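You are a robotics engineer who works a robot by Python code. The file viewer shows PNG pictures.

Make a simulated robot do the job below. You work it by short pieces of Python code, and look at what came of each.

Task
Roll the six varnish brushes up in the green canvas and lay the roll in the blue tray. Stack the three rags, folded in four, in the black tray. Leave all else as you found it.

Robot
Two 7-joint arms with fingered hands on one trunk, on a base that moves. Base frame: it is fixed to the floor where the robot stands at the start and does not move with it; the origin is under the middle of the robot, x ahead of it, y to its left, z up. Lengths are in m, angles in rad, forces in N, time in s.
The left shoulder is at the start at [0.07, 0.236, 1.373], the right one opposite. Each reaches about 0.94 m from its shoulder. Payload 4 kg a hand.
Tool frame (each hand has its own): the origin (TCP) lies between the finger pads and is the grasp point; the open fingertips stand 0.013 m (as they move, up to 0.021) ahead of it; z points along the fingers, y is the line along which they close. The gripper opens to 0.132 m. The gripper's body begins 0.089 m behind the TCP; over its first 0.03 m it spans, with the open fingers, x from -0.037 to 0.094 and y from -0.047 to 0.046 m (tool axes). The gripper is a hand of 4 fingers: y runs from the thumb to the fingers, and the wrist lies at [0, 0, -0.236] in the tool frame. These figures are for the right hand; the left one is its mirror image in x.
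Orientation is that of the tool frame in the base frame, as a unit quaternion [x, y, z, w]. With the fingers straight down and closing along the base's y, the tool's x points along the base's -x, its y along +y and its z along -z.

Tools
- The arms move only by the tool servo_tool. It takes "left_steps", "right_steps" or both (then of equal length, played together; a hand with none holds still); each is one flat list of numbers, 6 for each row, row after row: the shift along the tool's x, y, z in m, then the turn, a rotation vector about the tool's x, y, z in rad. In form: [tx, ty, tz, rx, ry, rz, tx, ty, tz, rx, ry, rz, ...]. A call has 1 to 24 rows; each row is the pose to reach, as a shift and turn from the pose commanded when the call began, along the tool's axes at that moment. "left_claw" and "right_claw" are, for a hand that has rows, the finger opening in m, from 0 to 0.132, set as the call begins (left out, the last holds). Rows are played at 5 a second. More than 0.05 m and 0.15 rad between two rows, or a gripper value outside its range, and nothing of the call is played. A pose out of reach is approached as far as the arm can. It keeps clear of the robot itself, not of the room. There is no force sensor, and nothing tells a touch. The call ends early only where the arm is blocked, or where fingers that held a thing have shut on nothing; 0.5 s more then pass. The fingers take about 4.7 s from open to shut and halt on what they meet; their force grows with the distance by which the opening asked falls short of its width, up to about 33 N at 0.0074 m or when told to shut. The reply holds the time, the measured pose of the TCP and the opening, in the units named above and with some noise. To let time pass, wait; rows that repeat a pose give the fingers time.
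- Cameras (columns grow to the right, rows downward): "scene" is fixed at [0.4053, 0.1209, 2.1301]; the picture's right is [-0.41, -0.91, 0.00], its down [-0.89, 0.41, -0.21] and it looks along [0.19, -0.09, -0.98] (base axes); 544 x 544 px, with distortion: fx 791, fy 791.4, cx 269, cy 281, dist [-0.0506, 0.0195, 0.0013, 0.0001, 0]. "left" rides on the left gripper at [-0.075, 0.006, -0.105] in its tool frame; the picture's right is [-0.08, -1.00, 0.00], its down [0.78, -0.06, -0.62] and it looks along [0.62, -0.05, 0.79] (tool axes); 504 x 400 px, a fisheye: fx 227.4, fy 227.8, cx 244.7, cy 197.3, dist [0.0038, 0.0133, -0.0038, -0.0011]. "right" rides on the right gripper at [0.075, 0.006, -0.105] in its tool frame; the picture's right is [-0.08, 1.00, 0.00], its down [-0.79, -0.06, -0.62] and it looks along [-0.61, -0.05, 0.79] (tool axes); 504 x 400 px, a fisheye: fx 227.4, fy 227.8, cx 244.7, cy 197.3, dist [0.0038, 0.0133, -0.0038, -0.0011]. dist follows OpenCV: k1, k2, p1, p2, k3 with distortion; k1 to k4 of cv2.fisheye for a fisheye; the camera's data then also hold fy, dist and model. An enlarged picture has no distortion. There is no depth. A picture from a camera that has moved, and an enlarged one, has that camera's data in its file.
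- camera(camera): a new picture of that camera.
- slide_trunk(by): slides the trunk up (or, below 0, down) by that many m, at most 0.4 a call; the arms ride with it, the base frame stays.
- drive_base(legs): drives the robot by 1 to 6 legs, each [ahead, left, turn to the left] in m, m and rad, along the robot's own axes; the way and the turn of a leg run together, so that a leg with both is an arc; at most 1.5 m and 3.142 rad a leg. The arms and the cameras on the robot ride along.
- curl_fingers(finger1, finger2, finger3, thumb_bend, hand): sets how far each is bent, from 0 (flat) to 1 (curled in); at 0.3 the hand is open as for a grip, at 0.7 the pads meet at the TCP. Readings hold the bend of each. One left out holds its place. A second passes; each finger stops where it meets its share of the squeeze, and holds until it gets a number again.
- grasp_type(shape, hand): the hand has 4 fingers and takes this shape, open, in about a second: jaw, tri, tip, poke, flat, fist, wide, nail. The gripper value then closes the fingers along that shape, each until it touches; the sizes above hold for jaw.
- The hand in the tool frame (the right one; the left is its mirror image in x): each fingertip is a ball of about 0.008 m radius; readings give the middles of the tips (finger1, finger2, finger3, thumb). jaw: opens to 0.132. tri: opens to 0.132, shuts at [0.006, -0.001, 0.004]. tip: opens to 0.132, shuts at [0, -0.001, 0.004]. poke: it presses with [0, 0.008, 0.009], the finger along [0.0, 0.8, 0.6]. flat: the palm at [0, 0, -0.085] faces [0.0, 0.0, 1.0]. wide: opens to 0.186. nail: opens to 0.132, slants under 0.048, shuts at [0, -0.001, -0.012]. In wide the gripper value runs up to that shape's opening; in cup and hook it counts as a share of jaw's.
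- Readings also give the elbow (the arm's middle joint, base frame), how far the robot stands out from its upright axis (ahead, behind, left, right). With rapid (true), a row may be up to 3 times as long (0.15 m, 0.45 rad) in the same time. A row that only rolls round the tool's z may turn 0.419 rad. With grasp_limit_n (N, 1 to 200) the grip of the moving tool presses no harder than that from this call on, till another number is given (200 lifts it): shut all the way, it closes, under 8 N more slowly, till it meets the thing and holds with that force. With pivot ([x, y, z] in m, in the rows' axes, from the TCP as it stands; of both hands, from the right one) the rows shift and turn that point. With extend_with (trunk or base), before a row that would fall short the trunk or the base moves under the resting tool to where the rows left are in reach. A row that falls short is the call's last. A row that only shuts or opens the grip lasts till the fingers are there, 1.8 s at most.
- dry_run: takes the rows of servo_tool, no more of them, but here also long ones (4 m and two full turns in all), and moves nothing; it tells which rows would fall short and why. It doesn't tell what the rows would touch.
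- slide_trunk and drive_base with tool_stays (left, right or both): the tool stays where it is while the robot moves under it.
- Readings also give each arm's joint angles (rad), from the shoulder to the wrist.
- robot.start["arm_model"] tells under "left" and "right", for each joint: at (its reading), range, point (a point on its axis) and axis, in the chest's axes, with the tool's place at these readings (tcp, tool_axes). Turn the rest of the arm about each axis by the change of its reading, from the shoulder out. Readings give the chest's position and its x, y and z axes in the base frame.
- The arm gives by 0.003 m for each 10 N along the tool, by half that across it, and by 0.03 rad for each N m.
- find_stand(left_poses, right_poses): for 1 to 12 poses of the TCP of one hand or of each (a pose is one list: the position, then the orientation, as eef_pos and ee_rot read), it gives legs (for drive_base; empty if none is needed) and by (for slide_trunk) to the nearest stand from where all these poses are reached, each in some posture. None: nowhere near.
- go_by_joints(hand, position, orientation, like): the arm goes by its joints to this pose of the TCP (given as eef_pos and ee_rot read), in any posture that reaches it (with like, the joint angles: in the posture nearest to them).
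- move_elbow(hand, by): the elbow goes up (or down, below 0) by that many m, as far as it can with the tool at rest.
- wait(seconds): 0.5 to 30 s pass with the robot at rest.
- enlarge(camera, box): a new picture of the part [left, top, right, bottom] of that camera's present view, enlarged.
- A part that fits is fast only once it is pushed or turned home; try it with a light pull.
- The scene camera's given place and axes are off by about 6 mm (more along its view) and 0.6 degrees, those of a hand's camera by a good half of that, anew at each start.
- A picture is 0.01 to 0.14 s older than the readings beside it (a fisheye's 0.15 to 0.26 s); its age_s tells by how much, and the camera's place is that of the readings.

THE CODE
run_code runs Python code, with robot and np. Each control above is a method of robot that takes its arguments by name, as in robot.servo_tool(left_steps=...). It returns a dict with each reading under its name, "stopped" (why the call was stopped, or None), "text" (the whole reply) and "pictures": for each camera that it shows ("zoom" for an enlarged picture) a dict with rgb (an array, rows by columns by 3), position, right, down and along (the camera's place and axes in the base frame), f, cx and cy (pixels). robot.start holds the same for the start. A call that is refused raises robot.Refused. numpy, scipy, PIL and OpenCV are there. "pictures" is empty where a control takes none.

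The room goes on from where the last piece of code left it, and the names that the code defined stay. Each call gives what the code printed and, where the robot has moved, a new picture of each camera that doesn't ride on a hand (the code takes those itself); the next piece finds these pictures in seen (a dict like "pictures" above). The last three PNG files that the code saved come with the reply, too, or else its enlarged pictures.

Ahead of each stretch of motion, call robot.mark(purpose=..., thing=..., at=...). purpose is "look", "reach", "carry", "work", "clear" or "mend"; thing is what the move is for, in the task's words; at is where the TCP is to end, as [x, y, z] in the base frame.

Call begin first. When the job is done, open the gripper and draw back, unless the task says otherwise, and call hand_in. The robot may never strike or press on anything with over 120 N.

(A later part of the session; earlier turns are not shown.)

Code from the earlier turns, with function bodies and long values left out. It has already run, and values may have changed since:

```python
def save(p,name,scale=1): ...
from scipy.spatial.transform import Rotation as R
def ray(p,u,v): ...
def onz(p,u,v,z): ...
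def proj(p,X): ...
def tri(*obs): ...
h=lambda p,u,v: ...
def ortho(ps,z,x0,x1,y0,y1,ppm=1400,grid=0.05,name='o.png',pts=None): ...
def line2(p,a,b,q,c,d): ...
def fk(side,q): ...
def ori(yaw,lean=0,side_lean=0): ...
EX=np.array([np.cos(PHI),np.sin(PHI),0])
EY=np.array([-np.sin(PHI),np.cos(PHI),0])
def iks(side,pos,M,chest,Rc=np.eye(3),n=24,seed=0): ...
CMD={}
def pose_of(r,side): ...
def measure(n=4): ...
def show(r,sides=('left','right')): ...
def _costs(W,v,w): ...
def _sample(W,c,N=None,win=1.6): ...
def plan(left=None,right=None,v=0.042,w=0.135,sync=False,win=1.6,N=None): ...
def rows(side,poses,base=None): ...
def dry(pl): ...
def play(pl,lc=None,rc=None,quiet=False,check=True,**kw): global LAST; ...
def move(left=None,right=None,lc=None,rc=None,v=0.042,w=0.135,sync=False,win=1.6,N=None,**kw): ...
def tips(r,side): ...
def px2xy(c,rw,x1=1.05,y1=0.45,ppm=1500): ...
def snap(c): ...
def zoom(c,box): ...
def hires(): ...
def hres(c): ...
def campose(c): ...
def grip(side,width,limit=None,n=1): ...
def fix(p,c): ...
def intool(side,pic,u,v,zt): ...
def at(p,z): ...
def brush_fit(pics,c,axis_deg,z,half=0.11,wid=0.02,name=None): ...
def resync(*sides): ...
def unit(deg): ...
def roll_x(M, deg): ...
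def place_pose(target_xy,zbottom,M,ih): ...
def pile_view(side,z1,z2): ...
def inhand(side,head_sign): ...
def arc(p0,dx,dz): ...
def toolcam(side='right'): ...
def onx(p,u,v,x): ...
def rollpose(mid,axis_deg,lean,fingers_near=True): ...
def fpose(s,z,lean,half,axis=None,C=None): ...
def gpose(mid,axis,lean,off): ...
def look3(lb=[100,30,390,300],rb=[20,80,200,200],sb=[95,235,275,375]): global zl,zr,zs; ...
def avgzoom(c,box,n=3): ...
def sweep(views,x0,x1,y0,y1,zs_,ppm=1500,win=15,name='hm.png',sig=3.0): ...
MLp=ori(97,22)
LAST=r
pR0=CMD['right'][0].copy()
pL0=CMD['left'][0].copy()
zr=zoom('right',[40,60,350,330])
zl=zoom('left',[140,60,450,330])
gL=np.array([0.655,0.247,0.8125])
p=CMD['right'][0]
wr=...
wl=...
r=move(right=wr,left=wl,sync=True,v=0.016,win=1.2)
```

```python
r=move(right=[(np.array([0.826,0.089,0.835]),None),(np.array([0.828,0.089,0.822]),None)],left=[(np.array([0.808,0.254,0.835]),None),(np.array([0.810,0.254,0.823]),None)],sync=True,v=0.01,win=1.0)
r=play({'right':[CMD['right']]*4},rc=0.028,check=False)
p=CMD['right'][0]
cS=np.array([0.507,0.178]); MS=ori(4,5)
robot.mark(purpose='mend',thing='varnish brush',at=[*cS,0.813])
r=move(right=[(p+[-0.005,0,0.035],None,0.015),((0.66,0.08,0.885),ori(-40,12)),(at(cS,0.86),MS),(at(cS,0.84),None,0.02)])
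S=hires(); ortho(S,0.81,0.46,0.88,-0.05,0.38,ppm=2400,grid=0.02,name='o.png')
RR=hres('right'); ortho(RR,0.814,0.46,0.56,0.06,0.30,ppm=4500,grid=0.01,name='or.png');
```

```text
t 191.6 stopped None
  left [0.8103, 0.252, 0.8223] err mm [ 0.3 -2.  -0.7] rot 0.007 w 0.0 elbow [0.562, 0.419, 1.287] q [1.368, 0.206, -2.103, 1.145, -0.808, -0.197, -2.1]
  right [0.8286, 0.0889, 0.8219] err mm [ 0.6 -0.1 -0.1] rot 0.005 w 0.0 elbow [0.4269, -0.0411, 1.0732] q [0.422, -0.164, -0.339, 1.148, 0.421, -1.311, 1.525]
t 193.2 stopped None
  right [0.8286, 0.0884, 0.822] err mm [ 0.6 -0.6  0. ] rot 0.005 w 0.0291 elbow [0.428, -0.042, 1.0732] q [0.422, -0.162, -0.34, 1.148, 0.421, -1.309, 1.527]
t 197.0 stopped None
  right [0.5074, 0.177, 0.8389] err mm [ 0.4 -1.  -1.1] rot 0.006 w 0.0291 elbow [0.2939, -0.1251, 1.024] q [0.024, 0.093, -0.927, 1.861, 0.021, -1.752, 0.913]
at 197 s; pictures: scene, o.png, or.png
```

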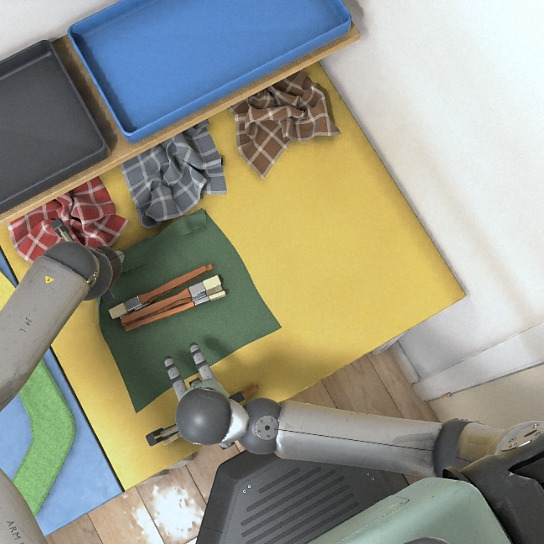

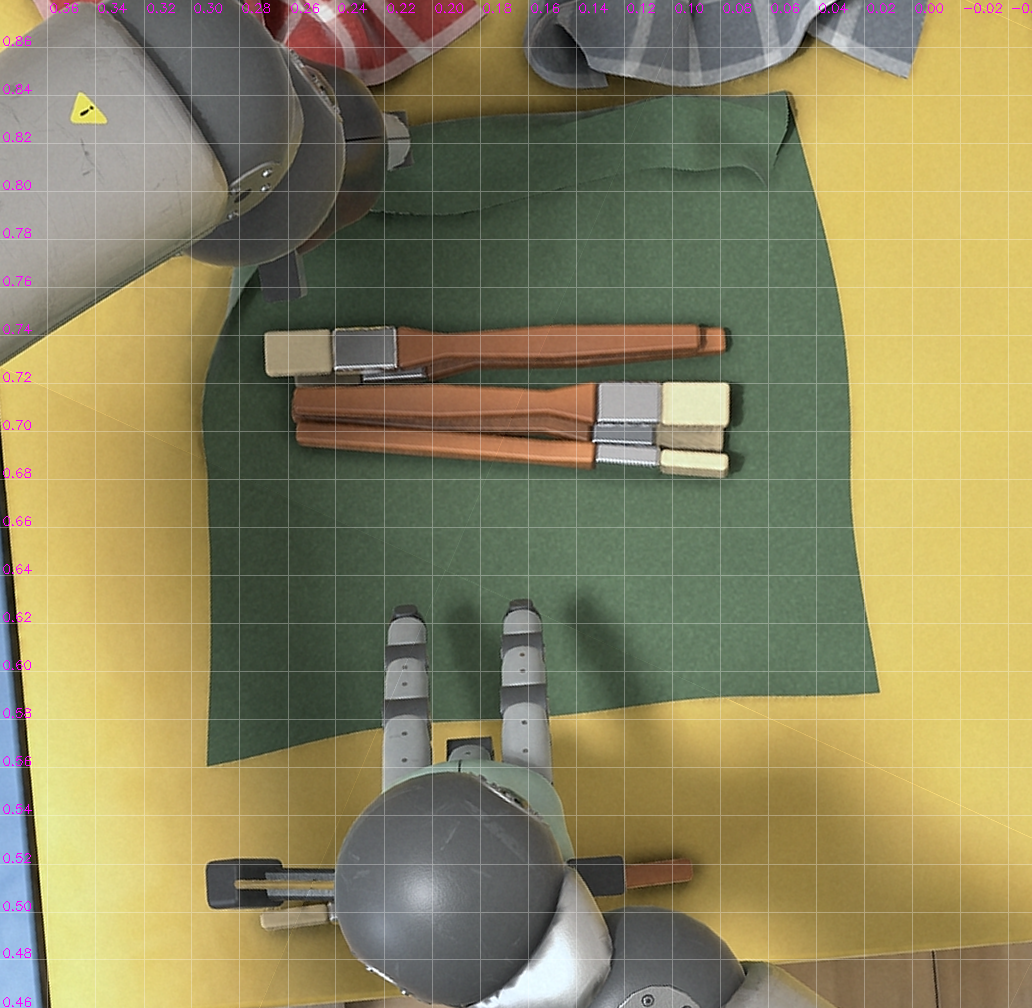

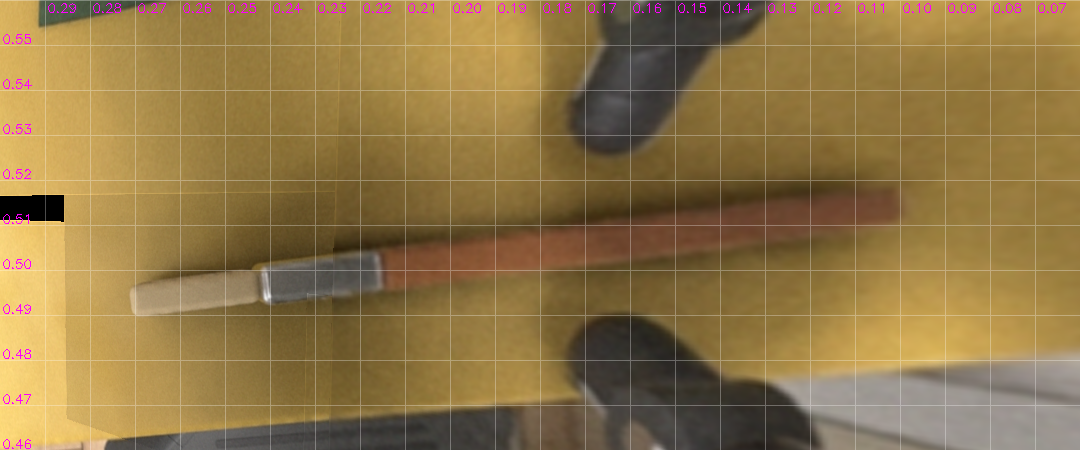

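```python
pS,MS=rollpose((0.5035,0.183,0.8095),7.1,4,fingers_near=False)
r=move(right=[(pS+[0,0,0.012],MS,0.015),(pS,None,0.008)],win=1.0)
r=play({'right':[CMD['right']]*4},rc=0.0,grasp_limit_n=12,check=False); print(r['right_fingertips'])
assert r['right_width']>0.003
pT,MT=rollpose((0.7115,0.171,0.842),0,48,fingers_near=False)
p=CMD['right'][0]
robot.mark(purpose='carry',thing='varnish brush',at=list(pT))
r=move(right=[(p+[0,0,0.025],None,0.01),(p+[0.03,0,0.055],rollpose(p,5,15,False)[1]),(pT+[-0.005,0,0.03],MT),(pT,None,0.012)])
print(tips(r,'right'))
look3(lb=[230,170,430,330],rb=[120,40,370,290],sb=[95,235,275,375])
```

```text
t 198.1 stopped None
  right [0.5046, 0.1828, 0.8159] err mm [ 0.4 -0.3  1.8] rot 0.006 w 0.0297 elbow [0.2901, -0.1219, 1.024] q [0.012, 0.08, -0.92, 1.794, 0.003, -1.688, 0.867]
t 200.9 stopped None
  right [0.5042, 0.1832, 0.8149] err mm [0.  0.1 0.8] rot 0.005 w 0.007 elbow [0.288, -0.1198, 1.0238] q [0.009, 0.075, -0.911, 1.789, 0.002, -1.686, 0.86]
[[0.0224, 0.0833, 0.0016], [-0.0003, 0.0074, 0.0041], [-0.0227, 0.0843, 0.0001], [-0.0001, -0.0147, 0.0028]]
t 204.0 stopped None
  right [0.7095, 0.1701, 0.8458] err mm [ 0.7 -0.9  0. ] rot 0.004 w 0.0067 elbow [0.5229, -0.1619, 1.1391] q [0.852, 0.26, -1.85, 1.593, 0.248, -1.391, 1.651]
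[[0.7665 0.1924 0.9067]
 [0.7185 0.1698 0.8478]
 [0.7654 0.1466 0.9032]
 [0.7018 0.17   0.833 ]]
at 204 s; pictures: scene, zl.png, z.png, s.png
```

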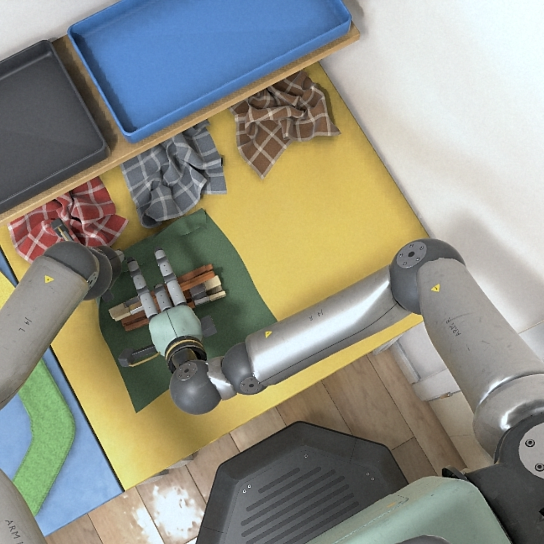

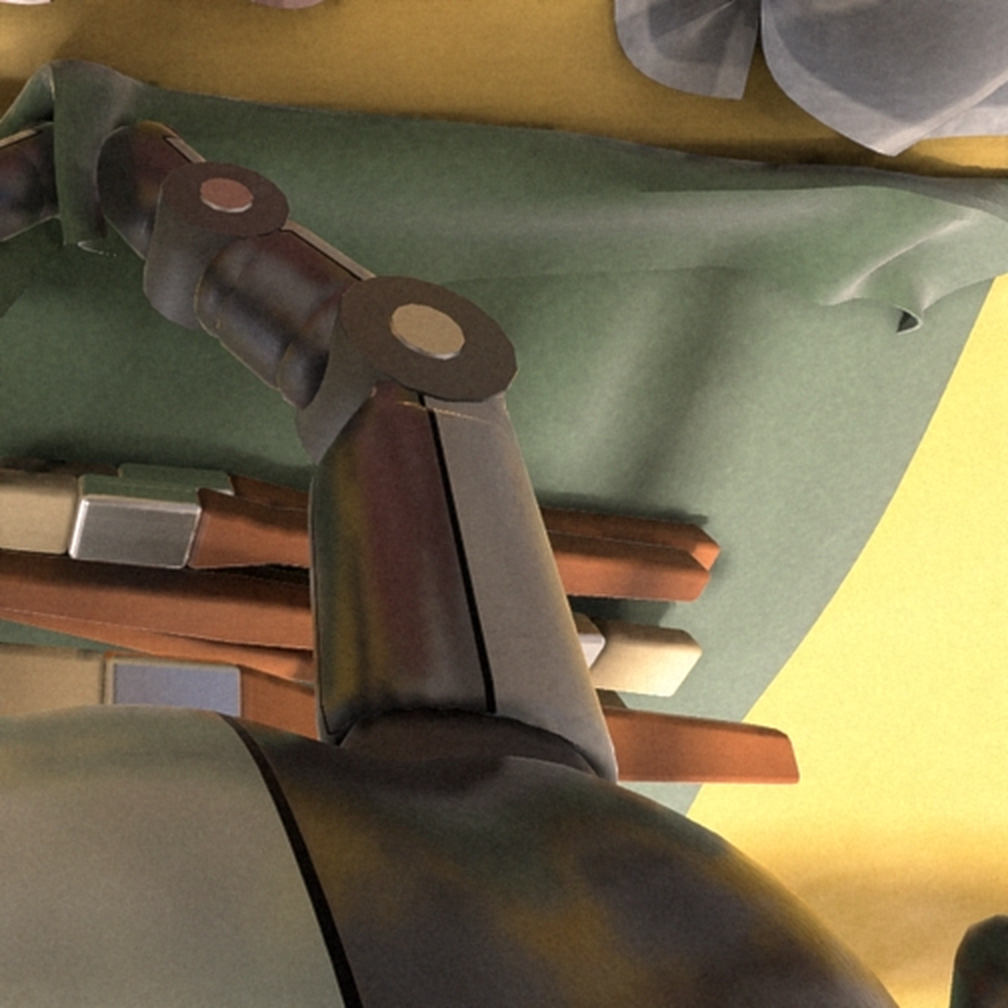

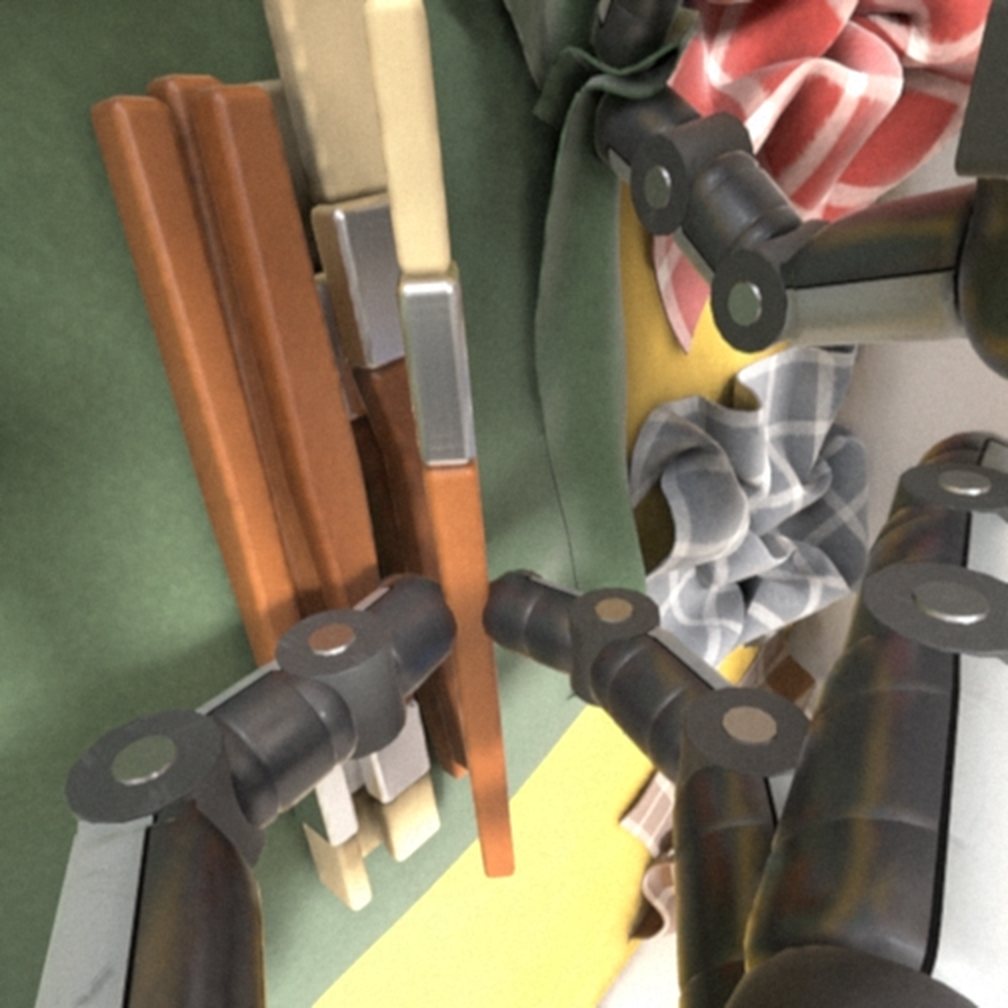

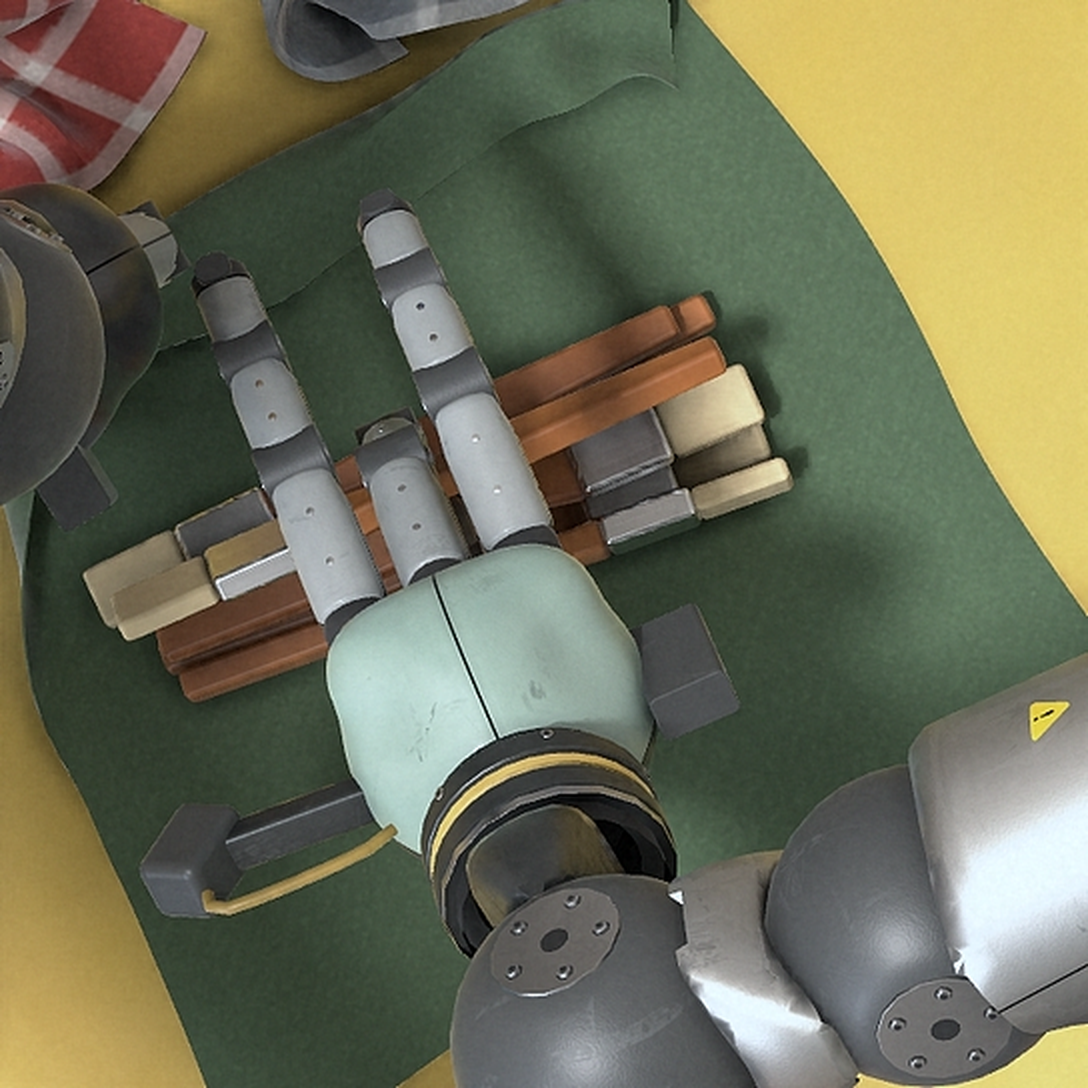

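```python
p,M=CMD['right']; p2=p+[-0.001,0,-0.003]
r=play({'right':[(p2,M)]},check=False,quiet=True)
r=play({'right':[(p2+np.array([-0.0012,0,0.0016])*i,M) for i in range(1,5)]},rc=0.024,check=False)
p=CMD['right'][0]
pC,MC=rollpose((0.708,0.170,0.852),0,5,fingers_near=False)
r=move(right=[(p+[-0.012,0,0.008],None,0.01),(p+[-0.014,0,0.022],rollpose(p,0,30,False)[1]),(pC,MC)],rc=0.072)
print(tips(r,'right'))
RR=hres('right'); ortho(RR,0.82,0.66,0.78,0.05,0.29,ppm=4500,grid=0.01,name='or.png'); save(zoom('scene',[95,235,275,375]),'s.png',2)
```

```text
t 205.8 stopped None
  right [0.7039, 0.1704, 0.8486] err mm [ 0.9 -0.6 -0.6] rot 0.004 w 0.0274 elbow [0.524, -0.1621, 1.1401] q [0.857, 0.262, -1.861, 1.613, 0.257, -1.408, 1.653]
t 209.2 stopped None
  right [0.7089, 0.1691, 0.8566] err mm [ 0.3 -0.9  0. ] rot 0.007 w 0.0703 elbow [0.402, -0.044, 1.0598] q [0.351, -0.14, -0.641, 1.384, 0.415, -1.689, 0.311]
[[0.8098 0.1921 0.8777]
 [0.7523 0.1695 0.8547]
 [0.8103 0.1469 0.8767]
 [0.6635 0.1695 0.8499]]
at 209 s; pictures: scene, or.png, s.png
```

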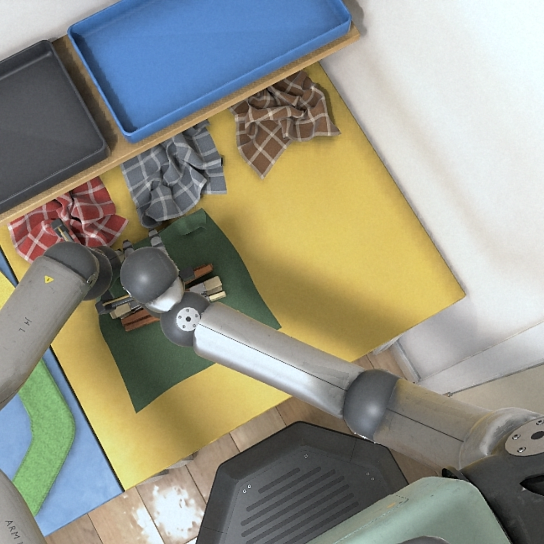

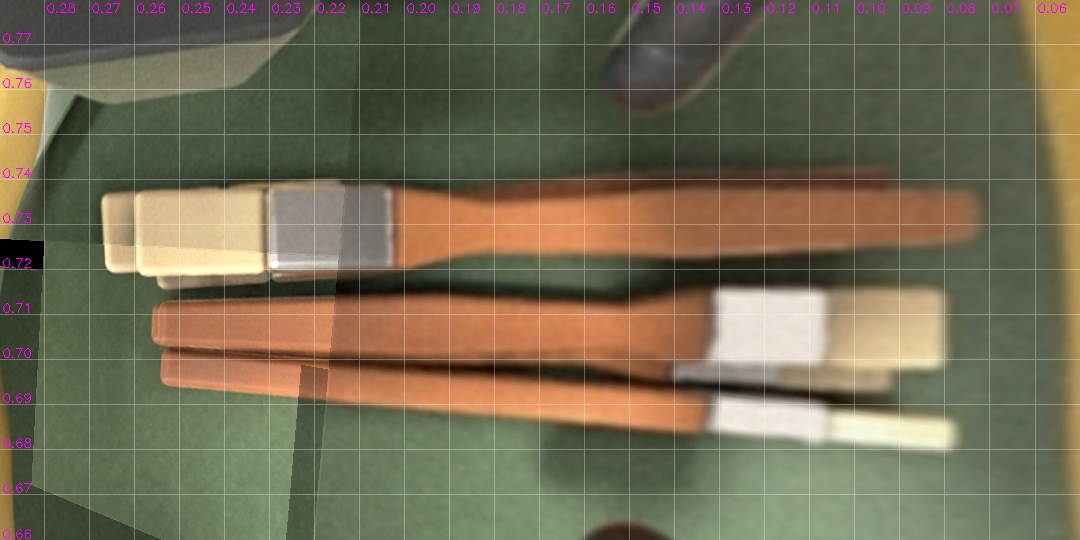

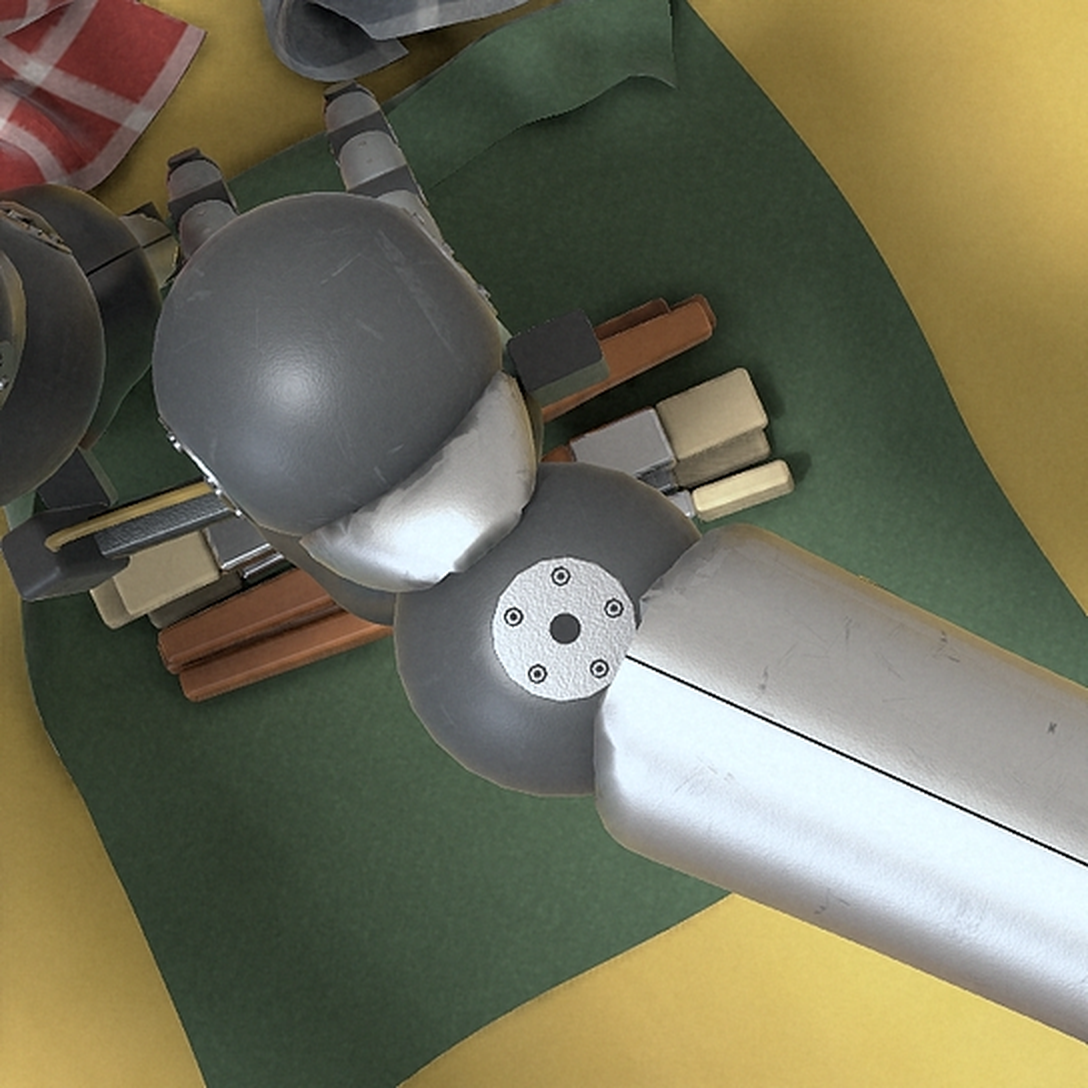

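```python
pC,MC=rollpose((0.7085,0.160,0.8128),2,-1,fingers_near=False)
robot.mark(purpose='mend',thing='varnish brushes',at=list(pC))
pl=plan(right=[(pC+[0,0,0.03],MC,0.015),(pC,None,0.012)],win=1.0); print(dry(pl))
r=play(pl); print(tips(r,'right'))
r=play({'right':[(pC-unit(2)*0.0025*min(i,6),MC) for i in range(1,8)]},rc=0.046,grasp_limit_n=3,check=False); print(tips(r,'right'))
RR=hres('right'); ortho(RR,0.82,0.64,0.76,0.05,0.29,ppm=4500,grid=0.01,name='or.png'); save(zoom('scene',[80,215,295,435]),'s.png',2)
```

```text
right hand would fall short: row 1, 2, 3, 4, 5 (row 1: the arm would meet the robot's body; short by 0.006 m and 0.052 rad; another posture of the arm reaches the last pose; with extend_with the robot looks for a place from which the rows are in reach)
right fingertips at the last pose, as now bent (base frame): [[0.813, 0.186, 0.827], [0.753, 0.161, 0.811], [0.814, 0.14, 0.827], [0.665, 0.158, 0.814]]
right hand would fall short: row 1, 2, 3, 4, 5 (row 1: the arm would meet the robot's body; short by 0.006 m and 0.052 rad; another posture of the arm reaches the last pose; with extend_with the robot looks for a place from which the rows are in reach)
right fingertips at the last pose, as now bent (base frame): [[0.813, 0.186, 0.827], [0.753, 0.161, 0.811], [0.814, 0.14, 0.827], [0.665, 0.158, 0.814]]
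Traceback (most recent call last):
  File "code71", line 5, in <module>
    r=play(pl); print(tips(r,'right'))
  File "code11", line 42, in play
    if 'every row is in reach' not in t: print(t); raise RuntimeError('dry run')
                                                   ^^^^^^^^^^^^^^^^^^^^^^^^^^^^^
RuntimeError: dry run
at 209 s; pictures: scene
```

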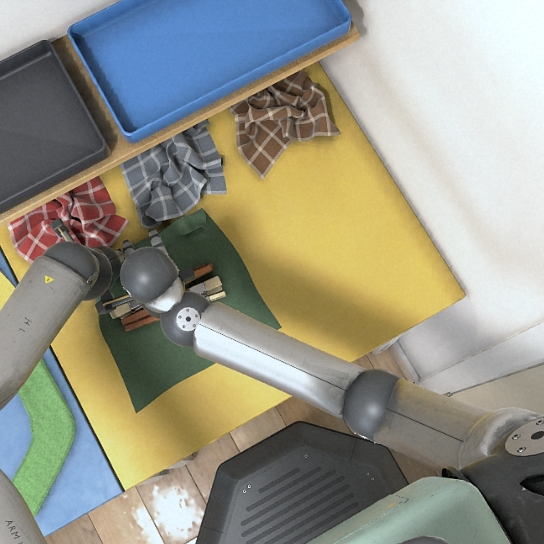

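```python
for sl in (8,12,16,20,25):
    MC=R.from_rotvec(np.radians(sl)*unit(2)).as_matrix()@rollpose((0,0,0),2,-1,False)[1]
    pC=np.array([0.7085,0.162,0.8128])-MC@np.array([0,-0.001,0.0045])
    pl=plan(right=[(pC+[0,0,0.032],MC,0.015),(pC,None,0.012)],win=1.0); t=dry(pl); print(sl,MC[:,2],t)
    if 'every row' in t: break
r=play(pl); print(tips(r,'right'))
r=play({'right':[(pC-unit(2)*0.0025*min(i,6),MC) for i in range(1,8)]},rc=0.046,grasp_limit_n=3,check=False); print(tips(r,'right'))
RR=hres('right'); ortho(RR,0.82,0.64,0.76,0.05,0.29,ppm=4500,grid=0.01,name='or.png'); save(zoom('scene',[80,215,295,435]),'s.png',2)
```

```text
8 [-0.0223  0.1385 -0.9901] right hand would fall short: row 1, 2, 3, 4, 5 (row 1: the arm would meet the robot's body; short by 0.004 m and 0.07 rad; another posture of the arm reaches the last pose; with extend_with the robot looks for a place from which the rows are in reach)
right fingertips at the last pose, as now bent (base frame): [[0.813, 0.186, 0.83], [0.753, 0.163, 0.811], [0.814, 0.14, 0.824], [0.665, 0.159, 0.814]]
12 [-0.0247  0.2071 -0.978 ] right hand would fall short: row 1, 2, 3, 4, 5, 6 (row 1: the arm would meet the robot's body; short by 0.003 m and 0.052 rad; another posture of the arm reaches the last pose; with extend_with the robot looks for a place from which the rows are in reach)
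right fingertips at the last pose, as now bent (base frame): [[0.813, 0.184, 0.831], [0.753, 0.163, 0.811], [0.814, 0.139, 0.822], [0.665, 0.159, 0.814]]
16 [-0.0271  0.2748 -0.9611] right hand would fall short: row 1, 2, 3, 4, 5, 6 (row 1: the arm would meet the robot's body; short by 0.003 m and 0.07 rad; another posture of the arm reaches the last pose; with extend_with the robot looks for a place from which the rows are in reach)
right fingertips at the last pose, as now bent (base frame): [[0.813, 0.183, 0.833], [0.753, 0.163, 0.811], [0.814, 0.139, 0.82], [0.665, 0.159, 0.814]]
20 [-0.0294  0.3412 -0.9395] right hand would fall short: row 1, 2, 3, 4, 5, 6, 7 (row 1: the arm would meet the robot's body; short by 0.002 m and 0.052 rad; another posture of the arm reaches the last pose; with extend_with the robot looks for a place from which the rows are in reach)
right fingertips at the last pose, as now bent (base frame): [[0.813, 0.181, 0.834], [0.753, 0.163, 0.811], [0.814, 0.138, 0.818], [0.665, 0.159, 0.814]]
25 [-0.0322  0.4217 -0.9062] right hand would fall short: row 1, 2, 3, 4, 5, 6, 7, 8 (row 1: the arm would meet the robot's body; short by 0.001 m and 0.052 rad; another posture of the arm reaches the last pose; with extend_with the robot looks for a place from which the rows are in reach)
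right fingertips at the last pose, as now bent (base frame): [[0.813, 0.179, 0.835], [0.753, 0.163, 0.811], [0.814, 0.138, 0.816], [0.665, 0.159, 0.814]]
right hand would fall short: row 1, 2, 3, 4, 5, 6, 7, 8 (row 1: the arm would meet the robot's body; short by 0.001 m and 0.052 rad; another posture of the arm reaches the last pose; with extend_with the robot looks for a place from which the rows are in reach)
right fingertips at the last pose, as now bent (base frame): [[0.813, 0.179, 0.835], [0.753, 0.163, 0.811], [0.814, 0.138, 0.816], [0.665, 0.159, 0.814]]
Traceback (most recent call last):
  File "code72", line 7, in <module>
    r=play(pl); print(tips(r,'right'))
  File "code11", line 42, in play
    if 'every row is in reach' not in t: print(t); raise RuntimeError('dry run')
                                                   ^^^^^^^^^^^^^^^^^^^^^^^^^^^^^
RuntimeError: dry run
at 209 s; pictures: scene
```

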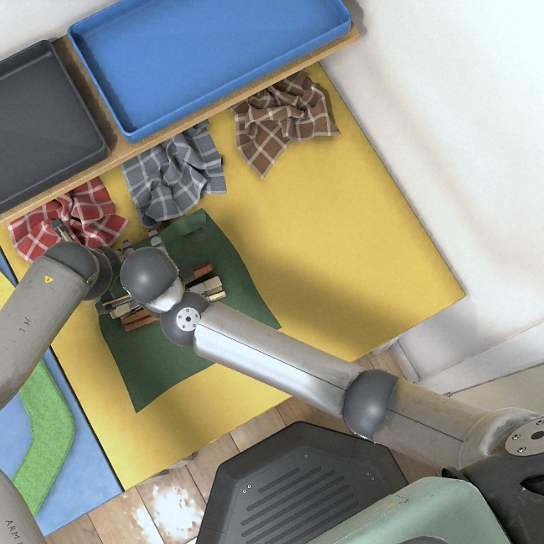

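```python
p,M=CMD['right']
def Mside(sl,ln): return R.from_rotvec(np.radians(sl)*unit(2)).as_matrix()@rollpose((0,0,0),2,ln,False)[1]
for sl,ln in ((10,-1),(15,-1),(20,-1),(15,1),(20,2)):
    MC=Mside(sl,ln); pC=np.array([0.7085,0.162,0.8128])-MC@np.array([0,-0.001,0.0045])
    pl=plan(right=[(p+[0,-0.007,-0.002],Mside(sl,5)),(pC+[0,0,0.026],MC,0.015),(pC,None,0.012)],win=1.0); t=dry(pl); print(sl,ln,t[:170])
    if 'every row' in t: break
```

```text
10 -1 right hand would fall short: row 1, 2, 3, 4, 5, 6 (row 1: the arm would meet the robot's body; short by 0.002 m and 0.052 rad; another posture of the arm reaches the last
15 -1 right hand would fall short: row 1, 2, 3, 4, 5, 6 (row 1: the arm would meet the robot's body; short by 0.002 m and 0.07 rad; another posture of the arm reaches the last 
20 -1 right hand would fall short: row 1, 2, 3, 4, 5, 6, 7 (row 1: the arm would meet the robot's body; short by 0.001 m and 0.052 rad; another posture of the arm reaches the l
15 1 right hand would fall short: row 1, 2, 3, 4, 5, 6 (row 1: the arm would meet the robot's body; short by 0.002 m and 0.07 rad; another posture of the arm reaches the last 
20 2 right hand would fall short: row 1, 2, 3, 4, 5, 6, 7 (row 1: the arm would meet the robot's body; short by 0.001 m and 0.052 rad; another posture of the arm reaches the l
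at 209 s; pictures: scene
```

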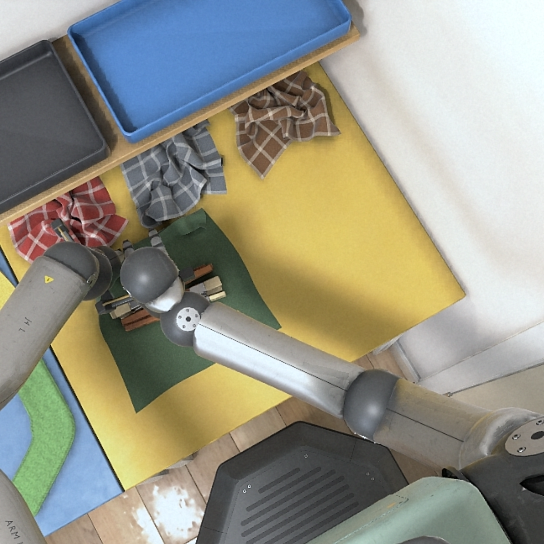

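```python
p,M=CMD['right']; q,Mq=CMD['left']
for d in ([0,0,0],[-0.02,0,0],[0,-0.02,0],[0,0,0.02],[0,0,-0.02],[0.02,0,0]):
    print('R',d,dry({'right':[(p+d,M)]})[:110].split('\n')[0])
for sl,ln in ((0,10),(0,0),(10,5),(-10,5)):
    print('R rot',sl,ln,dry({'right':[(p,Mside(sl,ln))]})[:110].split('\n')[0])
for sl in (10,-10):
    print('L rot',sl,dry({'left':[(q,R.from_rotvec(-np.radians(sl)*EX).as_matrix()@Mq)]})[:110].split('\n')[0])
print(LAST['text'])
save(zoom('scene',[60,215,200,355]),'s.png',2); save(snap('right'),'z.png',2); save(snap('left'),'zl.png',2)
```

```text
R [0, 0, 0] every row is in reach
R [-0.02, 0, 0] every row is in reach
R [0, -0.02, 0] every row is in reach
R [0, 0, 0.02] right hand would fall short: row 1 (row 1: the arm would meet the other arm; short by 0.005 m and 0.0 rad; the
R [0, 0, -0.02] right hand would fall short: row 1 (row 1: the arm would meet the robot's body; short by 0.02 m and 0.0 rad; a
R [0.02, 0, 0] right hand would fall short: row 1 (row 1: the arm would meet the robot's body; short by 0.02 m and 0.0 rad; t
R rot 0 10 every row is in reach
R rot 0 0 right hand would fall short: row 1 (row 1: the arm would meet the robot's body; short by 0.0 m and 0.087 rad; 
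R rot 10 5 right hand would fall short: row 1 (row 1: the arm would meet the robot's body; short by 0.0 m and 0.175 rad; 
R rot -10 5 right hand would fall short: row 1 (row 1: the arm would meet the other arm; short by 0.0 m and 0.122 rad; the
L rot 10 every row is in reach
L rot -10 left hand would fall short: row 1 (row 1: the arm would meet the other arm; short by 0.0 m and 0.122 rad; the 
clock: 209.2
left_eef_pos: [0.8103, 0.2537, 0.8225]
left_ee_rot: [-0.061, 0.988, 0.0, 0.14]
left_width: 0.0
left_shape: tip
left_bend: [0.16, 0.71, 0.27, 0.7]
left_fingertips: [[-0.0222, 0.0872, 0.0008], [0.0006, 0.0046, 0.0055], [0.0228, 0.0772, 0.0041], [0.0001, -0.0123, 0.0049]]
left_joint angles: [1.368, 0.206, -2.105, 1.143, -0.81, -0.197, -2.1]
left_elbow: [0.562, 0.419, 1.287]
right_eef_pos: [0.7089, 0.1691, 0.8566]
right_ee_rot: [0.705, 0.708, 0.031, 0.028]
right_width: 0.0703
right_shape: tip
right_bend: [0.01, 0.49, 0.01, 0.49]
right_fingertips: [[0.0226, 0.1024, -0.0125], [0.0002, 0.0431, 0.0055], [-0.0226, 0.1026, -0.0117], [0.0006, -0.0458, 0.0029]]
right_joint angles: [0.351, -0.14, -0.641, 1.384, 0.415, -1.689, 0.311]
right_elbow: [0.402, -0.044, 1.0598]
right joints allow a turn about the tool's z of: [0.0, -0.175]
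trunk travel left (down, up): [-0.851, 0.089]
robot x, y, heading: [0.1815, 0.1121, 0.073]
stands out: [0.7, 0.29, 0.36, 0.3]
chest position: [0.184, 0.1101, 1.3719]
chest axes: [[0.9973, 0.0739, -0.0038], [-0.0739, 0.9973, -0.0005], [0.0038, 0.0008, 1.0]]
at 209 s; pictures: scene, s.png, z.png, zl.png
```

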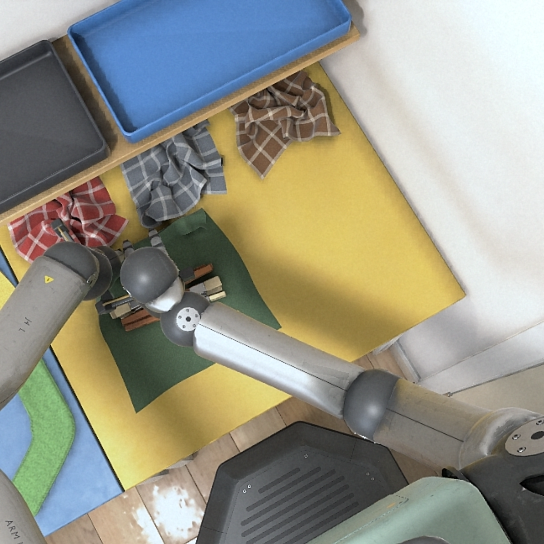

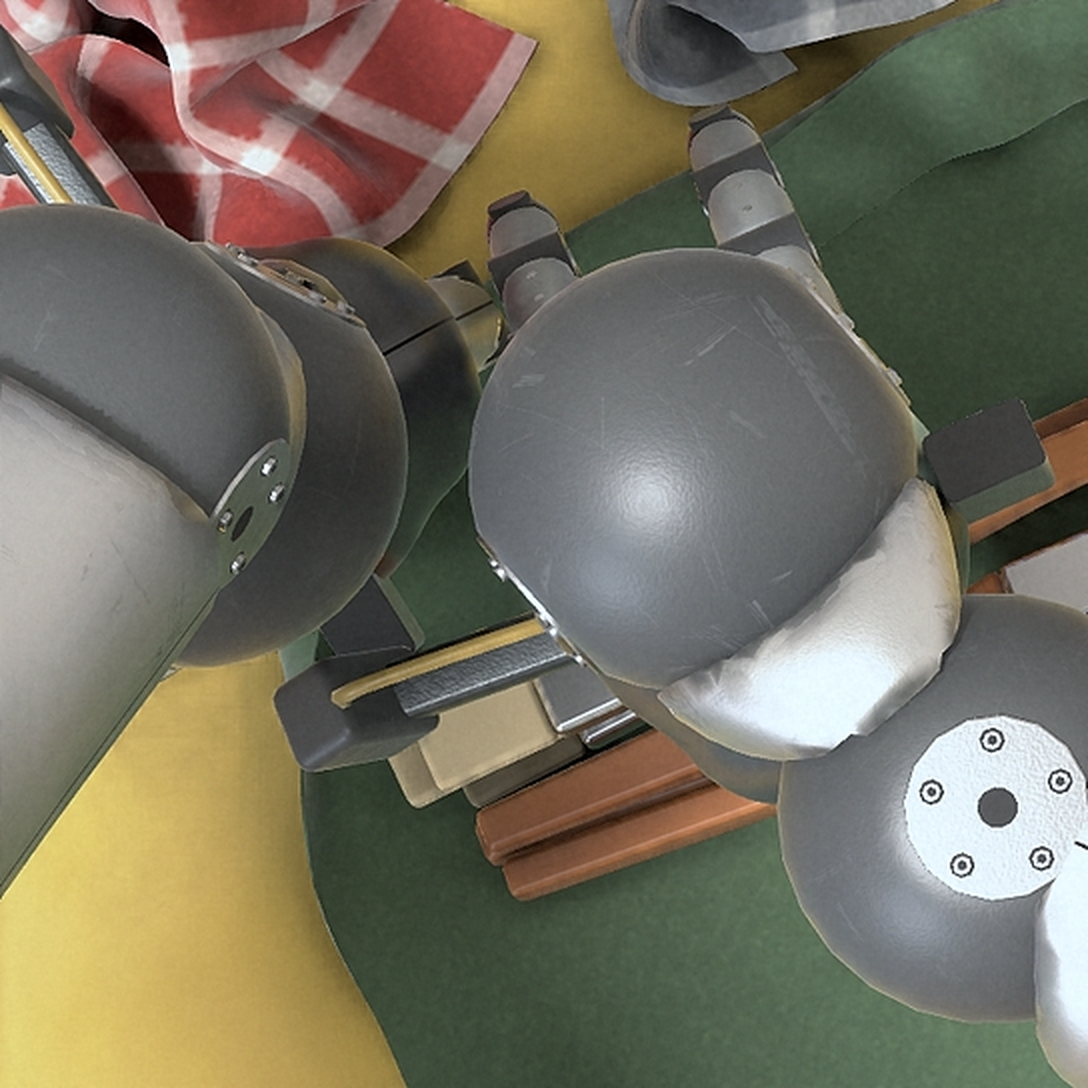

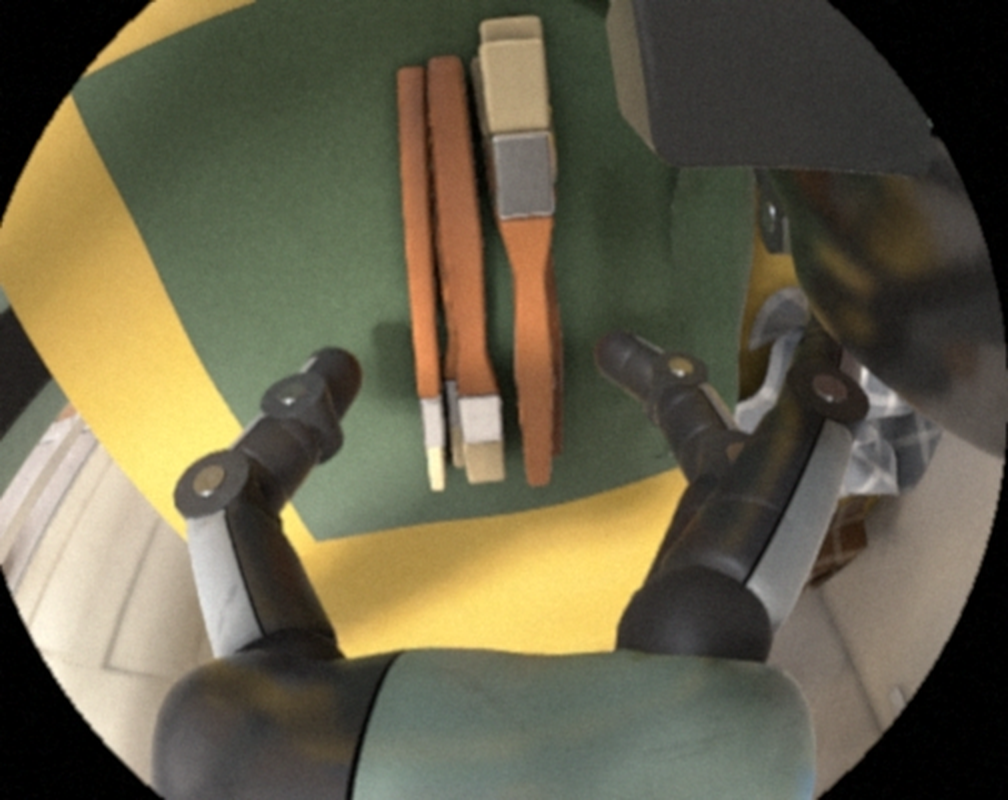

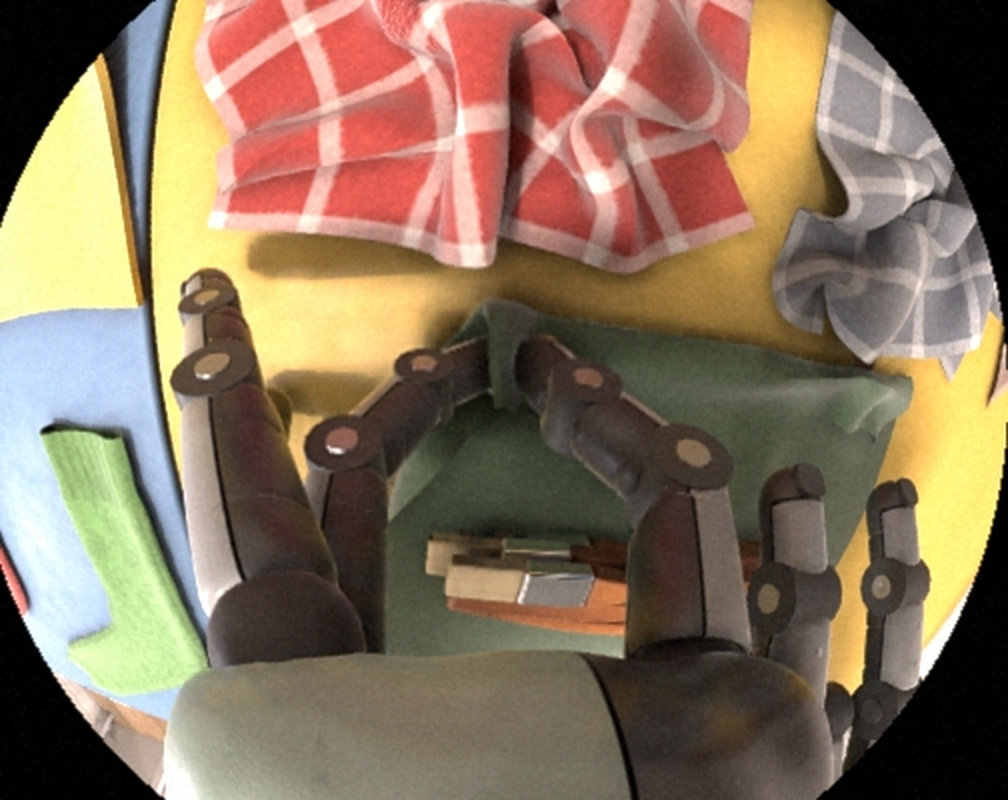

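```python
r=robot.move_elbow(hand='right',by=0.05); LAST=r; show(r); print(r['text'].split('\n')[-1])
p,M=CMD['right']
for sl,ln in ((10,-1),(15,-1),(5,-1),(20,-1),(15,1),(20,2)):
    MC=Mside(sl,ln); pC=np.array([0.7085,0.162,0.8128])-MC@np.array([0,-0.001,0.0045])
    pl=plan(right=[(p+[0,-0.007,-0.004],Mside(sl,5)),(pC+[0,0,0.026],MC,0.015),(pC,None,0.012)],win=1.0); t=dry(pl); print(sl,ln,t[:170])
    if 'every row' in t: break
```

```text
t 209.8 stopped None
  left [0.8104, 0.2539, 0.8225] err mm [ 0.4 -0.1 -0.5] rot 0.005 w 0.0 elbow [0.562, 0.419, 1.287] q [1.368, 0.206, -2.105, 1.141, -0.81, -0.197, -2.1]
  right [0.709, 0.1693, 0.8566] err mm [ 0.4 -0.7  0. ] rot 0.005 w 0.0703 elbow [0.402, -0.044, 1.0598] q [0.351, -0.138, -0.644, 1.384, 0.415, -1.688, 0.312]
chest axes: [[0.9972, 0.074, -0.0038], [-0.074, 0.9973, -0.0005], [0.0038, 0.0008, 1.0]]
10 -1 right hand would fall short: row 1, 2, 3, 4, 5, 6 (row 1: the arm would meet the robot's body; short by 0.002 m and 0.052 rad; another posture of the arm reaches the last
15 -1 right hand would fall short: row 1, 2, 3, 4, 5, 6 (row 1: the arm would meet the robot's body; short by 0.002 m and 0.07 rad; another posture of the arm reaches the last 
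5 -1 right hand would fall short: row 1, 2, 3, 4, 5 (row 1: the arm would meet the robot's body; short by 0.005 m and 0.052 rad; another posture of the arm reaches the last po
20 -1 right hand would fall short: row 1, 2, 3, 4, 5, 6, 7 (row 1: the arm would meet the robot's body; short by 0.001 m and 0.052 rad; another posture of the arm reaches the l
15 1 right hand would fall short: row 1, 2, 3, 4, 5, 6 (row 1: the arm would meet the robot's body; short by 0.002 m and 0.07 rad; another posture of the arm reaches the last 
20 2 right hand would fall short: row 1, 2, 3, 4, 5, 6, 7 (row 1: the arm would meet the robot's body; short by 0.001 m and 0.052 rad; another posture of the arm reaches the l
at 210 s; pictures: scene
```

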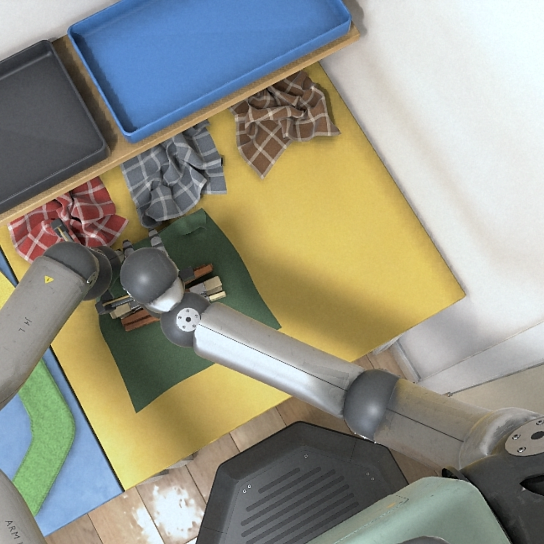

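```python
p,M=CMD['right']
MC=rollpose((0,0,0),2,11,False)[1]; th=np.array([0,-0.0458,0.003])
pa=np.array([0.667,0.113,0.8135])-MC@th; pb=pa+unit(2)*0.027
robot.mark(purpose='mend',thing='varnish brushes',at=list(pb))
pl=plan(right=[(p+[-0.005,-0.02,0],rollpose((0,0,0),1,9,False)[1]),(pa+[0,0,0.025],MC),(pa,None,0.012),(pb,None,0.005)],v=0.025,win=1.0)
r=play(pl); print(tips(r,'right'))
RR=hres('right'); ortho(RR,0.82,0.66,0.78,0.05,0.29,ppm=4500,grid=0.01,name='or.png'); S=hires(); ortho(S,0.802,0.5,0.88,-0.05,0.38,ppm=2400,grid=0.02,name='o.png');
```

```text
t 212.5 stopped None
  right [0.7392, 0.1151, 0.8252] err mm [ 0.9 -0.4  0. ] rot 0.005 w 0.0703 elbow [0.3849, -0.0701, 1.0481] q [0.283, -0.072, -0.543, 1.405, 0.363, -1.517, 0.227]
[[0.8366 0.1407 0.857 ]
 [0.7825 0.1167 0.828 ]
 [0.8384 0.0955 0.8561]
 [0.6948 0.1143 0.8136]]
at 214 s; pictures: scene, or.png, o.png
```

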